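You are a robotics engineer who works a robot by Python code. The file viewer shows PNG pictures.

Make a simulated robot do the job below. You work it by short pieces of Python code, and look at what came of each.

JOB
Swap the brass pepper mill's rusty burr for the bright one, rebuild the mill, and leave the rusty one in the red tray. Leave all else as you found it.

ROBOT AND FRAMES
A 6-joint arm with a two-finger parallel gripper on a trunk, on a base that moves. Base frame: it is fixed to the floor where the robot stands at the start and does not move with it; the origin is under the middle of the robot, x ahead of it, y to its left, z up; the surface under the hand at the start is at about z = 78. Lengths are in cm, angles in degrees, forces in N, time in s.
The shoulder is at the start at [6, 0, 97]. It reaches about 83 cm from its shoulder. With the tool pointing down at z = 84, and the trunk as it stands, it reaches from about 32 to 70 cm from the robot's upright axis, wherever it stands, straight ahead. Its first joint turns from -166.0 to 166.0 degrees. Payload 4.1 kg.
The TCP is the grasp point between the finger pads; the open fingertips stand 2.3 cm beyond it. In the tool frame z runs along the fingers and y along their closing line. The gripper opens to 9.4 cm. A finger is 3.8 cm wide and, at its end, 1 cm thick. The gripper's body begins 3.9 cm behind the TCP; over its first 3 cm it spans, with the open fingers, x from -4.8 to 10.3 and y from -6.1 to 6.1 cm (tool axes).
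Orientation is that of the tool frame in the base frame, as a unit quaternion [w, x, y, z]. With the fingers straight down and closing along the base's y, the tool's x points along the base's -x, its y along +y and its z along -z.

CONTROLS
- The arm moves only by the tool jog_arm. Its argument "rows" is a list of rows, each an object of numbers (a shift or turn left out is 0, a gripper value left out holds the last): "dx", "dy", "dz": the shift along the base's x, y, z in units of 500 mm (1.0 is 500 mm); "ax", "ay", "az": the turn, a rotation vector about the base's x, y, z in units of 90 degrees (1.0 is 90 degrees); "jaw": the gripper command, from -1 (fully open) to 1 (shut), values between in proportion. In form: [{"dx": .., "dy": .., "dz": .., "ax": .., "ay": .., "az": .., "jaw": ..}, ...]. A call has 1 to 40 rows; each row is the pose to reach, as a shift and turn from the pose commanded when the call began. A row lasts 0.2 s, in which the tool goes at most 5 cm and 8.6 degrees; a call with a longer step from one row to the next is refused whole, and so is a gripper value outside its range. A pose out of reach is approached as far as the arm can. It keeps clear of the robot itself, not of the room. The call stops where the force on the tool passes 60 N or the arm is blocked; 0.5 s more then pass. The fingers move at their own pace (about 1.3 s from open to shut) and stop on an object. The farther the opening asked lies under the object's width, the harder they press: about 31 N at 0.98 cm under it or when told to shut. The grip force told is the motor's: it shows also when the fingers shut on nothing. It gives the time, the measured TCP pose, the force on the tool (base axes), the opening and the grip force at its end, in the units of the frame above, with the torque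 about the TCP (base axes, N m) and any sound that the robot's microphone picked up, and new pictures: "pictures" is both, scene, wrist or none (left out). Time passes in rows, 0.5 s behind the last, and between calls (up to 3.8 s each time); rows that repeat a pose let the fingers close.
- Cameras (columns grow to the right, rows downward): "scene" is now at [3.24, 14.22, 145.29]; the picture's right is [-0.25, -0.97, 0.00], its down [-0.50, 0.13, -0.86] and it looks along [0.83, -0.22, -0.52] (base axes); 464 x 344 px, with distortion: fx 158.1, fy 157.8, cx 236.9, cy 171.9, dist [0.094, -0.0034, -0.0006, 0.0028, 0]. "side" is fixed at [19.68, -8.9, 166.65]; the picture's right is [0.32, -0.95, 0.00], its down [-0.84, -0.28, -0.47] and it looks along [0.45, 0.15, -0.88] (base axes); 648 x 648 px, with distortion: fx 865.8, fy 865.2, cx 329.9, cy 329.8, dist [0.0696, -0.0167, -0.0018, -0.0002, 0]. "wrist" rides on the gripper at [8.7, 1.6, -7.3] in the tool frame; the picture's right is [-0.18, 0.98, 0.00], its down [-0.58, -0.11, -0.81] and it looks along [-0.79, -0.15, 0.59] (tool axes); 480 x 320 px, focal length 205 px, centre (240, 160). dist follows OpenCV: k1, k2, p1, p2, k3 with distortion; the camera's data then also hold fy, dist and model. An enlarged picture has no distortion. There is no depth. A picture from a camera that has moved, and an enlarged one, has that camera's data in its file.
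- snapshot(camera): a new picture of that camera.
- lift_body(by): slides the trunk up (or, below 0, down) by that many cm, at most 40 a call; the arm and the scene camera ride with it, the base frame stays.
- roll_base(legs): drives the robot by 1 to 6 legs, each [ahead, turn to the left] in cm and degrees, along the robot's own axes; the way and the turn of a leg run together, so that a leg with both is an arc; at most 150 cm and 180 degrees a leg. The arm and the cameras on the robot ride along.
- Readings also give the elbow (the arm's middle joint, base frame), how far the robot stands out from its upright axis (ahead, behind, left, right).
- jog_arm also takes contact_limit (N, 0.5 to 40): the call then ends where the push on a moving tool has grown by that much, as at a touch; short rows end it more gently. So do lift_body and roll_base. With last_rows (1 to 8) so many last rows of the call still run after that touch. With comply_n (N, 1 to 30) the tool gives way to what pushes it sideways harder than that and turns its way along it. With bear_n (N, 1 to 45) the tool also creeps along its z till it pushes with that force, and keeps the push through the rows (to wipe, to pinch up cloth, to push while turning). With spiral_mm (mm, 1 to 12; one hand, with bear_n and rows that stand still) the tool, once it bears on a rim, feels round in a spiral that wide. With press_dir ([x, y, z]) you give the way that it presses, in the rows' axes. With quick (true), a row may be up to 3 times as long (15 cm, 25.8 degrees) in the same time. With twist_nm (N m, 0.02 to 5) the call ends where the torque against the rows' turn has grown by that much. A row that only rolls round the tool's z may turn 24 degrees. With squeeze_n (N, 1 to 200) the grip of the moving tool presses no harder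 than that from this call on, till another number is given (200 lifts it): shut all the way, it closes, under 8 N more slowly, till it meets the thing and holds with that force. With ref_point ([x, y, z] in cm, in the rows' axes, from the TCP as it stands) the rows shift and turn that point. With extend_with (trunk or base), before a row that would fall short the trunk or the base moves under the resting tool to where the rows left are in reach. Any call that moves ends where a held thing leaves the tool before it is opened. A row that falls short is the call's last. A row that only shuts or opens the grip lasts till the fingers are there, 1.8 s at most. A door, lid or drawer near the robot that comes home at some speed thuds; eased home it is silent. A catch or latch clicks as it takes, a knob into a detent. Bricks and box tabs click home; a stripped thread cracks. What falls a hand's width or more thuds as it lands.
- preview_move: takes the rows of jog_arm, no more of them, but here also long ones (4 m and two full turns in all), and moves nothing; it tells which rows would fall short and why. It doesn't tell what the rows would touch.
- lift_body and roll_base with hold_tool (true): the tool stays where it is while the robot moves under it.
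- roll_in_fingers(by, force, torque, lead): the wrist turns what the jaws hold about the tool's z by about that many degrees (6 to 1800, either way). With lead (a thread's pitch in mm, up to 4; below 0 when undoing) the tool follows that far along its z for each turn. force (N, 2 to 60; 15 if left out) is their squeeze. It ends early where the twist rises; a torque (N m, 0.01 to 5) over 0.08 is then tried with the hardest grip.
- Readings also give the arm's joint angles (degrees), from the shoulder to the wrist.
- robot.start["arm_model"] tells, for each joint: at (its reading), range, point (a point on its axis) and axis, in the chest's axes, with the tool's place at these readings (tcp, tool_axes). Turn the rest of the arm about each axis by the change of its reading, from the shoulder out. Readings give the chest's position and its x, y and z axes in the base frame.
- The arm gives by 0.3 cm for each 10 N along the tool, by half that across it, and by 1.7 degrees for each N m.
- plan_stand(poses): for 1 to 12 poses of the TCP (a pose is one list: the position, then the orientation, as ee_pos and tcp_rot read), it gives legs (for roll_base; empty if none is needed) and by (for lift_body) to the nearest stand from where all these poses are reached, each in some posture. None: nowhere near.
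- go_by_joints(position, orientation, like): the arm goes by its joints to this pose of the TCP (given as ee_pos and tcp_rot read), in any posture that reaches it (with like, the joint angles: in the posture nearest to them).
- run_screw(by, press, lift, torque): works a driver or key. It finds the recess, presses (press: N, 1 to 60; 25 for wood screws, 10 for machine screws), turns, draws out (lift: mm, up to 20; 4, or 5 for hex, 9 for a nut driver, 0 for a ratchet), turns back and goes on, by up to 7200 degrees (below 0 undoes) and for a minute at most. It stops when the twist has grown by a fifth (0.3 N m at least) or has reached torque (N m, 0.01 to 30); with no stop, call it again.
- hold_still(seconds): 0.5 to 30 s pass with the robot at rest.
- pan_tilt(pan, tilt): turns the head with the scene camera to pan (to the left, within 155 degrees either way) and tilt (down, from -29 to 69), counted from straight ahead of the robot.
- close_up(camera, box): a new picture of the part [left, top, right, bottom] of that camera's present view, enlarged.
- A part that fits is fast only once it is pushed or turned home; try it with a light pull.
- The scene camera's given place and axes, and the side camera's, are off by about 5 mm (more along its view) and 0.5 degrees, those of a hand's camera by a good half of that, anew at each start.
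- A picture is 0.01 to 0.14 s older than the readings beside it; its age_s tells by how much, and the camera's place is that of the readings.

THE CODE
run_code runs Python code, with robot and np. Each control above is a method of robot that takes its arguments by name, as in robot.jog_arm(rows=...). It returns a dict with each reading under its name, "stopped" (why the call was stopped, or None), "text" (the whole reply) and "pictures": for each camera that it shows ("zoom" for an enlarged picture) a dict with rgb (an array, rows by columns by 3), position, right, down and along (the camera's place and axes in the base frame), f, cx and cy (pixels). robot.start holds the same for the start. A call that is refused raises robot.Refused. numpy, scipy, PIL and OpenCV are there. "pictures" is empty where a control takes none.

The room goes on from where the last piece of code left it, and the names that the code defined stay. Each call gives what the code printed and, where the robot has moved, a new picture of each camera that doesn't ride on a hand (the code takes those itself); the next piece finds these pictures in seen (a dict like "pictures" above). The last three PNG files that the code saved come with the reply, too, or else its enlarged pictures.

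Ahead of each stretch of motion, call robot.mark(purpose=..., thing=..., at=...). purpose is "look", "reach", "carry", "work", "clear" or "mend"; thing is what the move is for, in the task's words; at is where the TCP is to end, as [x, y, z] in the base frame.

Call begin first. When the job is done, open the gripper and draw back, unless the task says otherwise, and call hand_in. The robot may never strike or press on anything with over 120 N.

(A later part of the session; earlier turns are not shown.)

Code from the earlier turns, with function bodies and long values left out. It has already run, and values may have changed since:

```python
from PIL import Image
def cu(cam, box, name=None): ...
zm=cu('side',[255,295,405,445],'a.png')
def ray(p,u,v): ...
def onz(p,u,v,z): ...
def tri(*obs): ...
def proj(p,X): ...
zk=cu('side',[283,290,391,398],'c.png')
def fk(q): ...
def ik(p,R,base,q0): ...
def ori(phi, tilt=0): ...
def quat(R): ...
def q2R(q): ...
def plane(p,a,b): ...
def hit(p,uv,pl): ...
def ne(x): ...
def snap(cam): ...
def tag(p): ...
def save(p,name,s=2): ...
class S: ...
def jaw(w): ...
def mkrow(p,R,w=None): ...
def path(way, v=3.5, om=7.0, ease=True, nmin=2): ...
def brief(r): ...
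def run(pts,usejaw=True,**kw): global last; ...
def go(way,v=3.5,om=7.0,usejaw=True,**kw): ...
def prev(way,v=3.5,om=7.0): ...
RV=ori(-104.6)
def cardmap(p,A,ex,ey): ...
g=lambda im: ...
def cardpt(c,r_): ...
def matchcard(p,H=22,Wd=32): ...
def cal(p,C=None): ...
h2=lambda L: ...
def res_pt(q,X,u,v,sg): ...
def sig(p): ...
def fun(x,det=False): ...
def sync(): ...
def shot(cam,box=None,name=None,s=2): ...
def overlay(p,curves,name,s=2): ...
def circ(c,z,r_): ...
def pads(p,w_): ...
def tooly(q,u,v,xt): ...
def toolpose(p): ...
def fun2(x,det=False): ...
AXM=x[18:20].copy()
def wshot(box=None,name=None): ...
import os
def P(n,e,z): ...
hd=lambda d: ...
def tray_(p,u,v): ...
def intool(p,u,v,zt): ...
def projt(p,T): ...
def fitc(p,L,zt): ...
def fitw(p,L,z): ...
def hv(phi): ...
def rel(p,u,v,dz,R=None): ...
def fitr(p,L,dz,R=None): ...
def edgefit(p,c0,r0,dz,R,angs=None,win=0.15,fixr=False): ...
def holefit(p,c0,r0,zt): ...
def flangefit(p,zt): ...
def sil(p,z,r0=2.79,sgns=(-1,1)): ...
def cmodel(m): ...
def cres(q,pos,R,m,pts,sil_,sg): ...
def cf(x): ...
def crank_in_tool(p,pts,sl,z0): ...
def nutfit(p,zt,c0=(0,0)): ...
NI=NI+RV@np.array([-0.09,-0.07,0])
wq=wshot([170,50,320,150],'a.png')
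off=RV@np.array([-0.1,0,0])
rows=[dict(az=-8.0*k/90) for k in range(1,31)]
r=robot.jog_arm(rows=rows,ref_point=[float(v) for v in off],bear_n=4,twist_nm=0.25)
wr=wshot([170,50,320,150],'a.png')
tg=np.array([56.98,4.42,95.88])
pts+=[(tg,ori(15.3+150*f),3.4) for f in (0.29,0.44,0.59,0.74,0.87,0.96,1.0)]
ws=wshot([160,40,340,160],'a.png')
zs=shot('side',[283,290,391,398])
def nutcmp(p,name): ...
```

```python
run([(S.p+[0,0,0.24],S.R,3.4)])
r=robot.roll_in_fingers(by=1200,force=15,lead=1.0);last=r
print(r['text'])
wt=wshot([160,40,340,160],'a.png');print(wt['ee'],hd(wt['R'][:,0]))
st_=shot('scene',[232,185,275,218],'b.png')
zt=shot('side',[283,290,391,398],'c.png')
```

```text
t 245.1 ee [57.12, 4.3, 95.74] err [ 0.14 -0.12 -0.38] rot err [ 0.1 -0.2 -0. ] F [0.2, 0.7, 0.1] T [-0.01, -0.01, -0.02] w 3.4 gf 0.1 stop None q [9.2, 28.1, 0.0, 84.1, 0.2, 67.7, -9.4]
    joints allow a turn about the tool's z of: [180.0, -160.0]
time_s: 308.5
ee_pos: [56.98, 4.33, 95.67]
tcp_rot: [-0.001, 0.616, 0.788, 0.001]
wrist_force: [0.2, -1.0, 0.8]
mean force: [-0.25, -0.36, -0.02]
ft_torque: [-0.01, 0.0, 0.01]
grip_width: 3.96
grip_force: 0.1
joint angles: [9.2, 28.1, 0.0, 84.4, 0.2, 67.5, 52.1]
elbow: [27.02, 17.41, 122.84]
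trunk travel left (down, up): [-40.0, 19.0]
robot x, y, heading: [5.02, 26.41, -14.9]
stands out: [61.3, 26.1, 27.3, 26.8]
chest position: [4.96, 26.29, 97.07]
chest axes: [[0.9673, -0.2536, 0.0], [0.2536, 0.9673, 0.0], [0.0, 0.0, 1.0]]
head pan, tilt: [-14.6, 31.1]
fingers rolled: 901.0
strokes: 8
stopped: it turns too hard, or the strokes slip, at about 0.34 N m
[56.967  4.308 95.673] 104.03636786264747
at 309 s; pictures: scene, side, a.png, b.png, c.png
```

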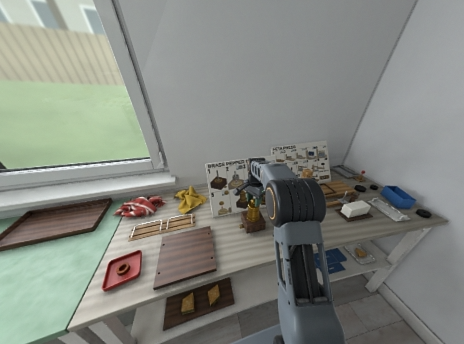

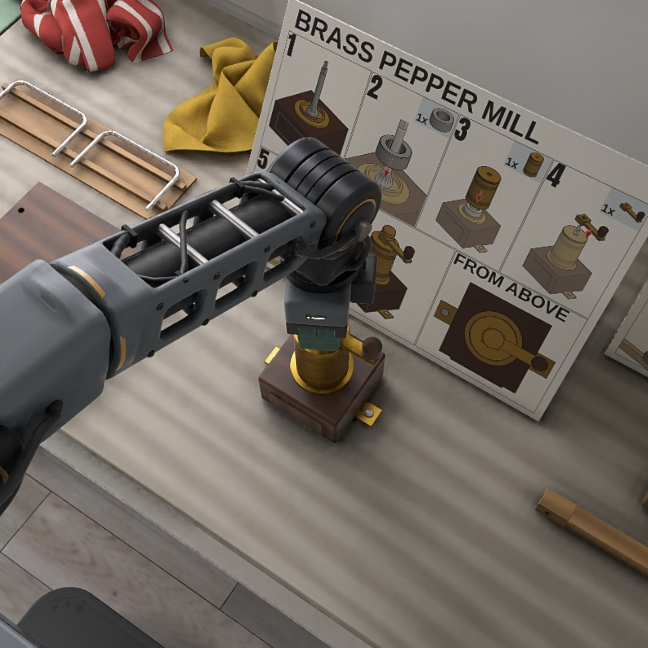

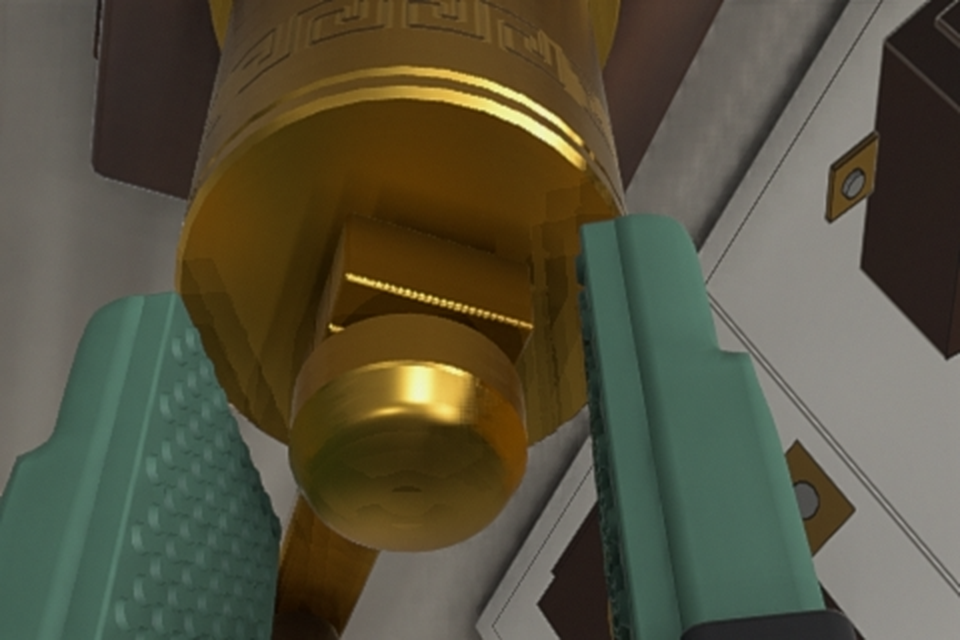

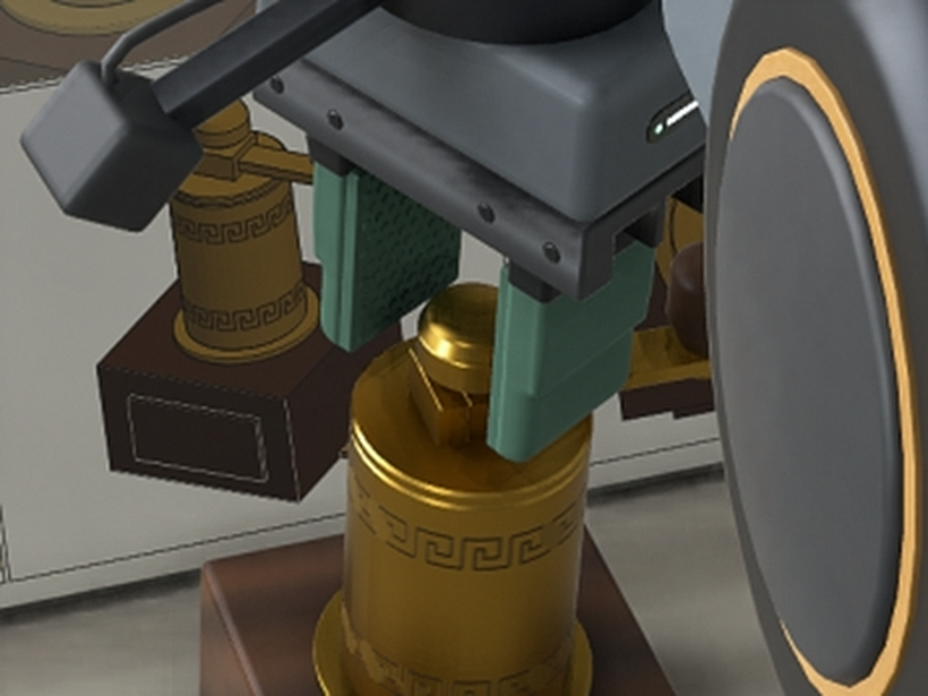

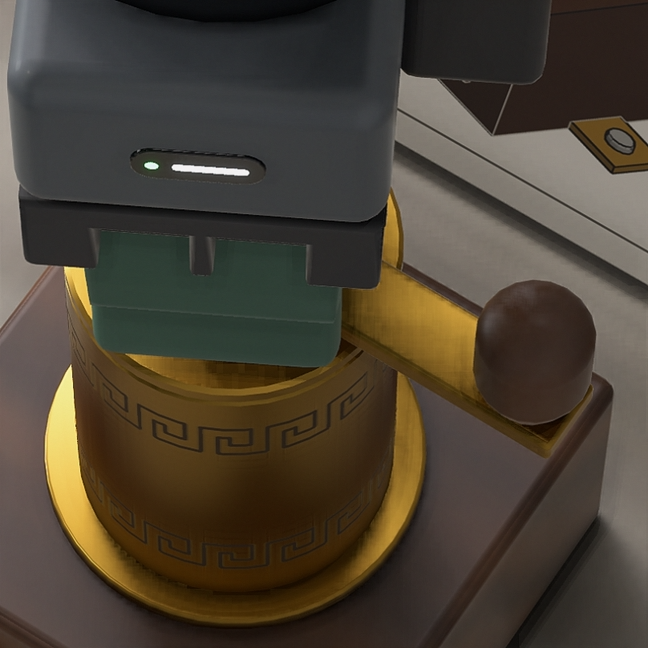

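```python
S.p=np.array([56.98,4.33,95.67]);S.R=q2R(last['tcp_rot']);S.w=3.96;p0=S.p.copy()
robot.mark(purpose='work',thing="pepper mill's knob nut",at=list(map(float,p0)))
run([(p0,S.R,0.0)]*2,squeeze_n=20)
r=run([(p0+[0,0,0.1*k],S.R,0.0) for k in range(1,7)],contact_limit=6)
wu=wshot([160,40,340,160],'a.png');print(wu['ee'])
```

```text
t 309.9 ee [56.98, 4.33, 95.66] err [ 0.    0.   -0.01] rot err [0. 0. 0.] F [0.1, 0.4, 0.5] T [0.01, -0.06, 0.01] w 2.5 gf 18.5 stop None q [9.2, 28.1, 0.0, 84.4, 0.2, 67.5, 52.1]
    mean force: [-0.02, 0.0, 0.13]
    joints allow a turn about the tool's z of: [120.0, -220.0]
t 311.2 ee [56.98, 4.33, 95.66] err [0. 0. 0.] rot err [0. 0. 0.] F [-0.4, 0.3, -0.1] T [0.08, 0.07, 0.0] w 2.5 gf 18.3 stop stopped in row 4: the force on the tool changed by as much as was asked; the commanded pose now lies on the row's line, as far along as the tool got q [9.2, 28.1, 0.0, 84.4, 0.2, 67.5, 52.1]
    joints allow a turn about the tool's z of: [120.0, -220.0]
    stopped in row 4: the force on the tool changed by as much as was asked; the commanded pose now lies on the row's line, as far along as the tool got
[56.964  4.317 95.664]
at 311 s; pictures: scene, side, a.png
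```

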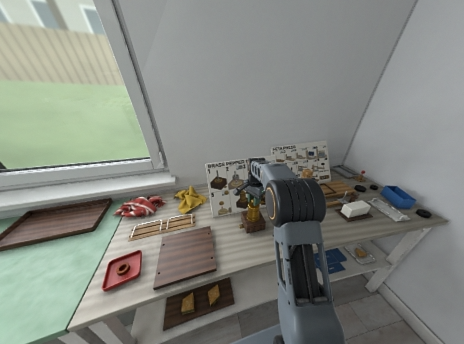

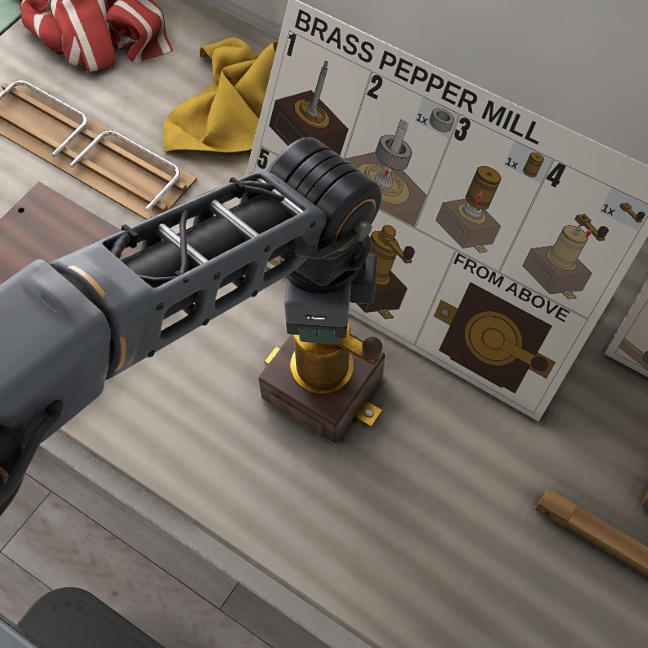

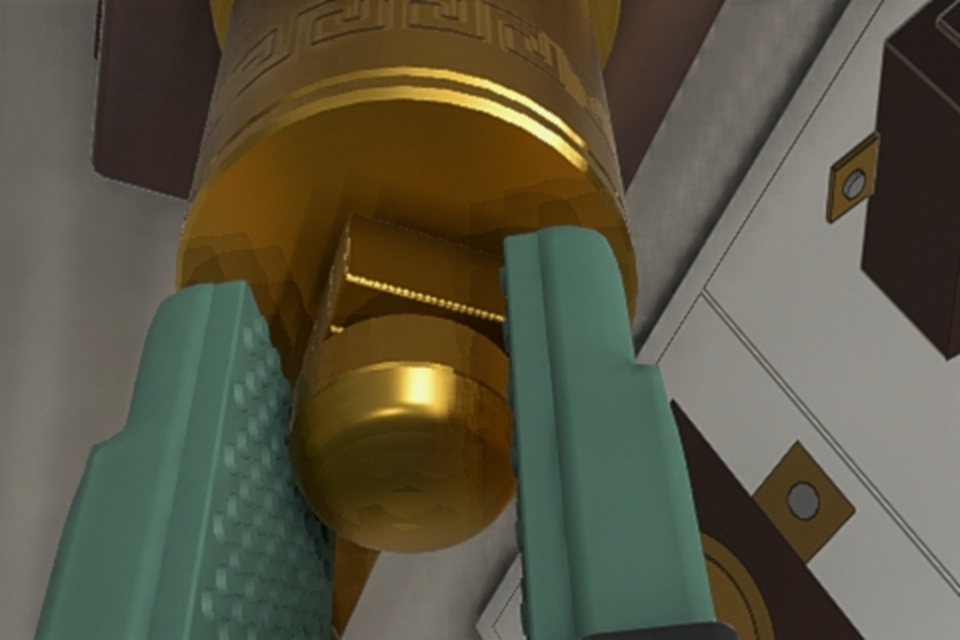

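```python
S.p=p0.copy();Rn=S.R.copy()
robot.mark(purpose='clear',thing="brass pepper mill",at=[44,16,107])
run([(S.p.copy(),Rn,4.2)]*2,squeeze_n=200)
go([(p0+[0,0,4.5],Rn,4.4),([52,8.5,105.5],Rn,7.5),([44,16,107],Rn,9.4)],v=3.5)
zv=shot('side',[283,290,391,398]);nutcmp(zv,'a.png')
zw=shot('side',[255,295,405,445])
Image.fromarray(np.hstack([zm['rgb'],zw['rgb']])).save('b.png')
sv=shot('scene',[90,240,165,296],'c.png')
```

```text
t 312.2 ee [56.98, 4.33, 95.66] err [ 0.    0.   -0.01] rot err [0. 0. 0.] F [0.2, -0.3, 0.2] T [0.01, -0.02, 0.0] w 4.2 gf 0.1 stop None q [9.2, 28.1, 0.0, 84.4, 0.2, 67.5, 52.1]
    mean force: [-0.02, -0.02, -0.23]
    joints allow a turn about the tool's z of: [120.0, -220.0]
t 314.4 ee [44.12, 16.0, 106.93] err [ 0.12  0.   -0.07] rot err [-0. -0.  0.] F [0.1, 0.0, 0.0] T [-0.01, -0.01, -0.02] w 9.14 gf 0.1 stop None q [0.1, -5.5, 0.0, 108.1, 0.1, 77.4, 61.2]
    joints allow a turn about the tool's z of: [110.0, -230.0]
at 314 s; pictures: scene, side, a.png, b.png, c.png
```

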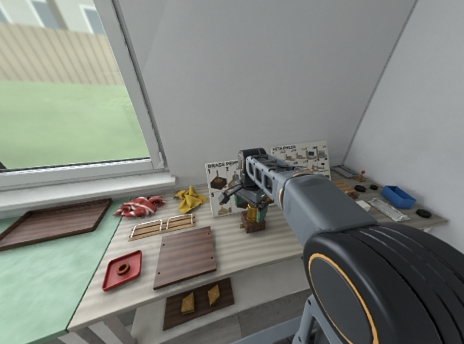

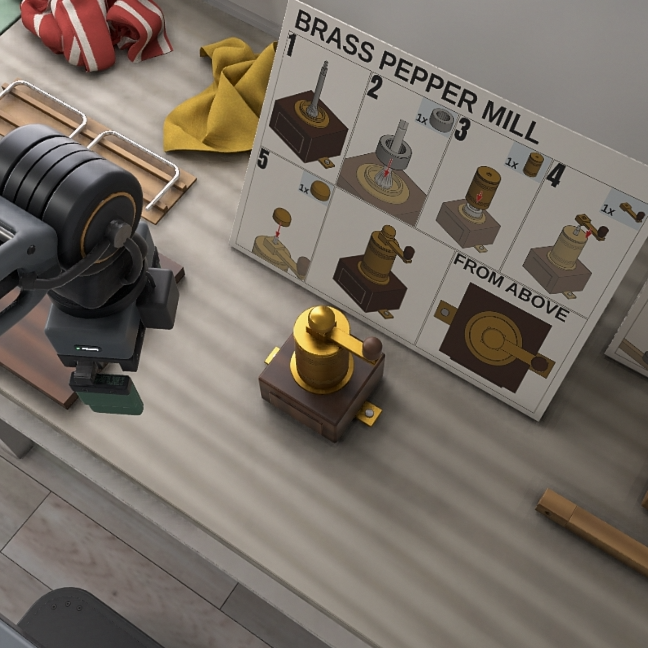

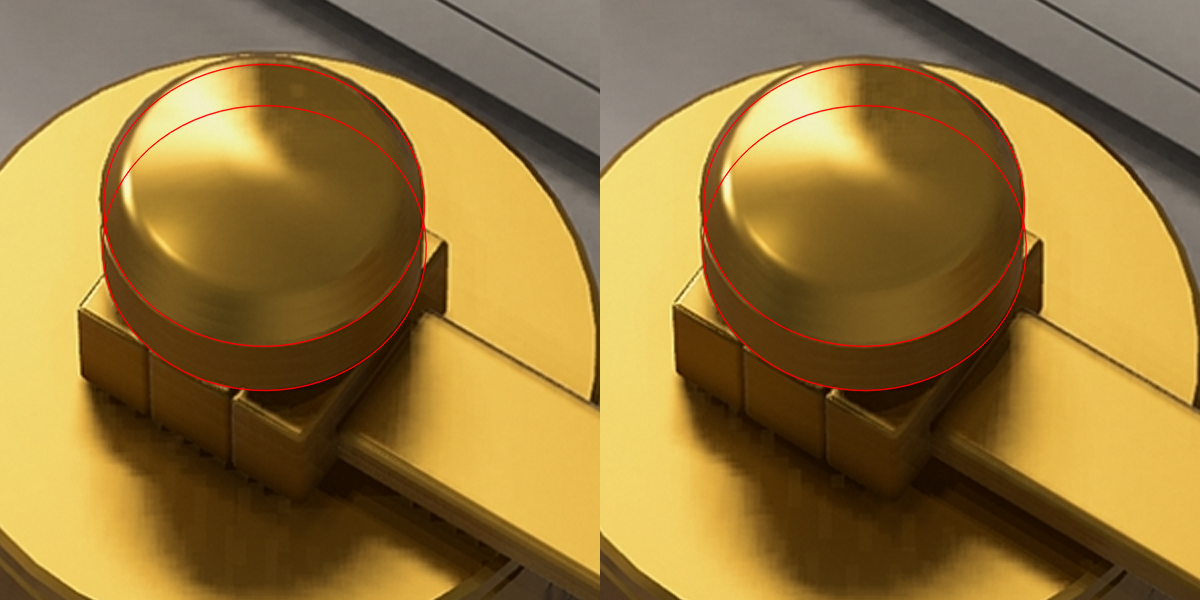

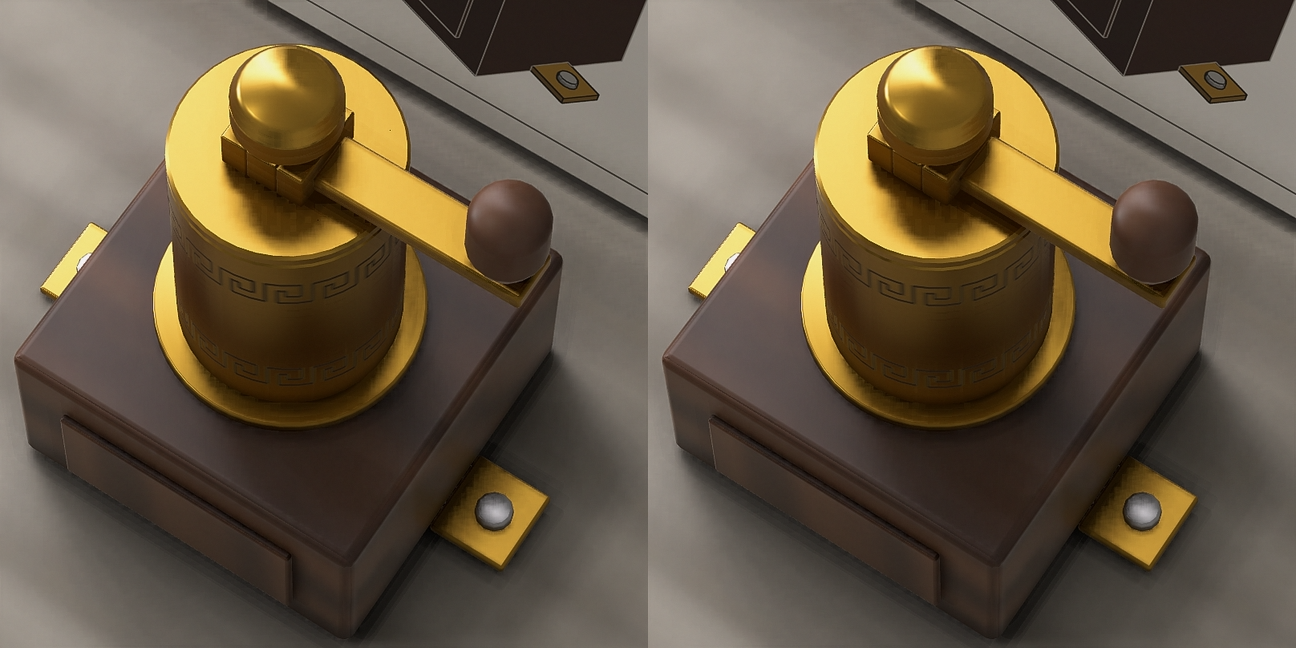

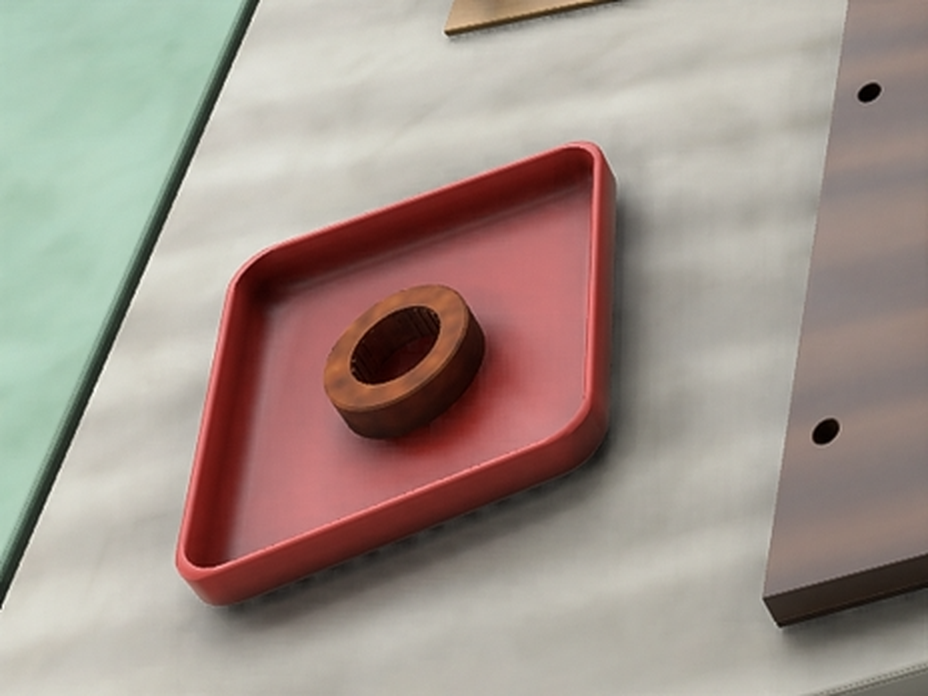

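Request:
hand_in()

```text
Handed in.
```

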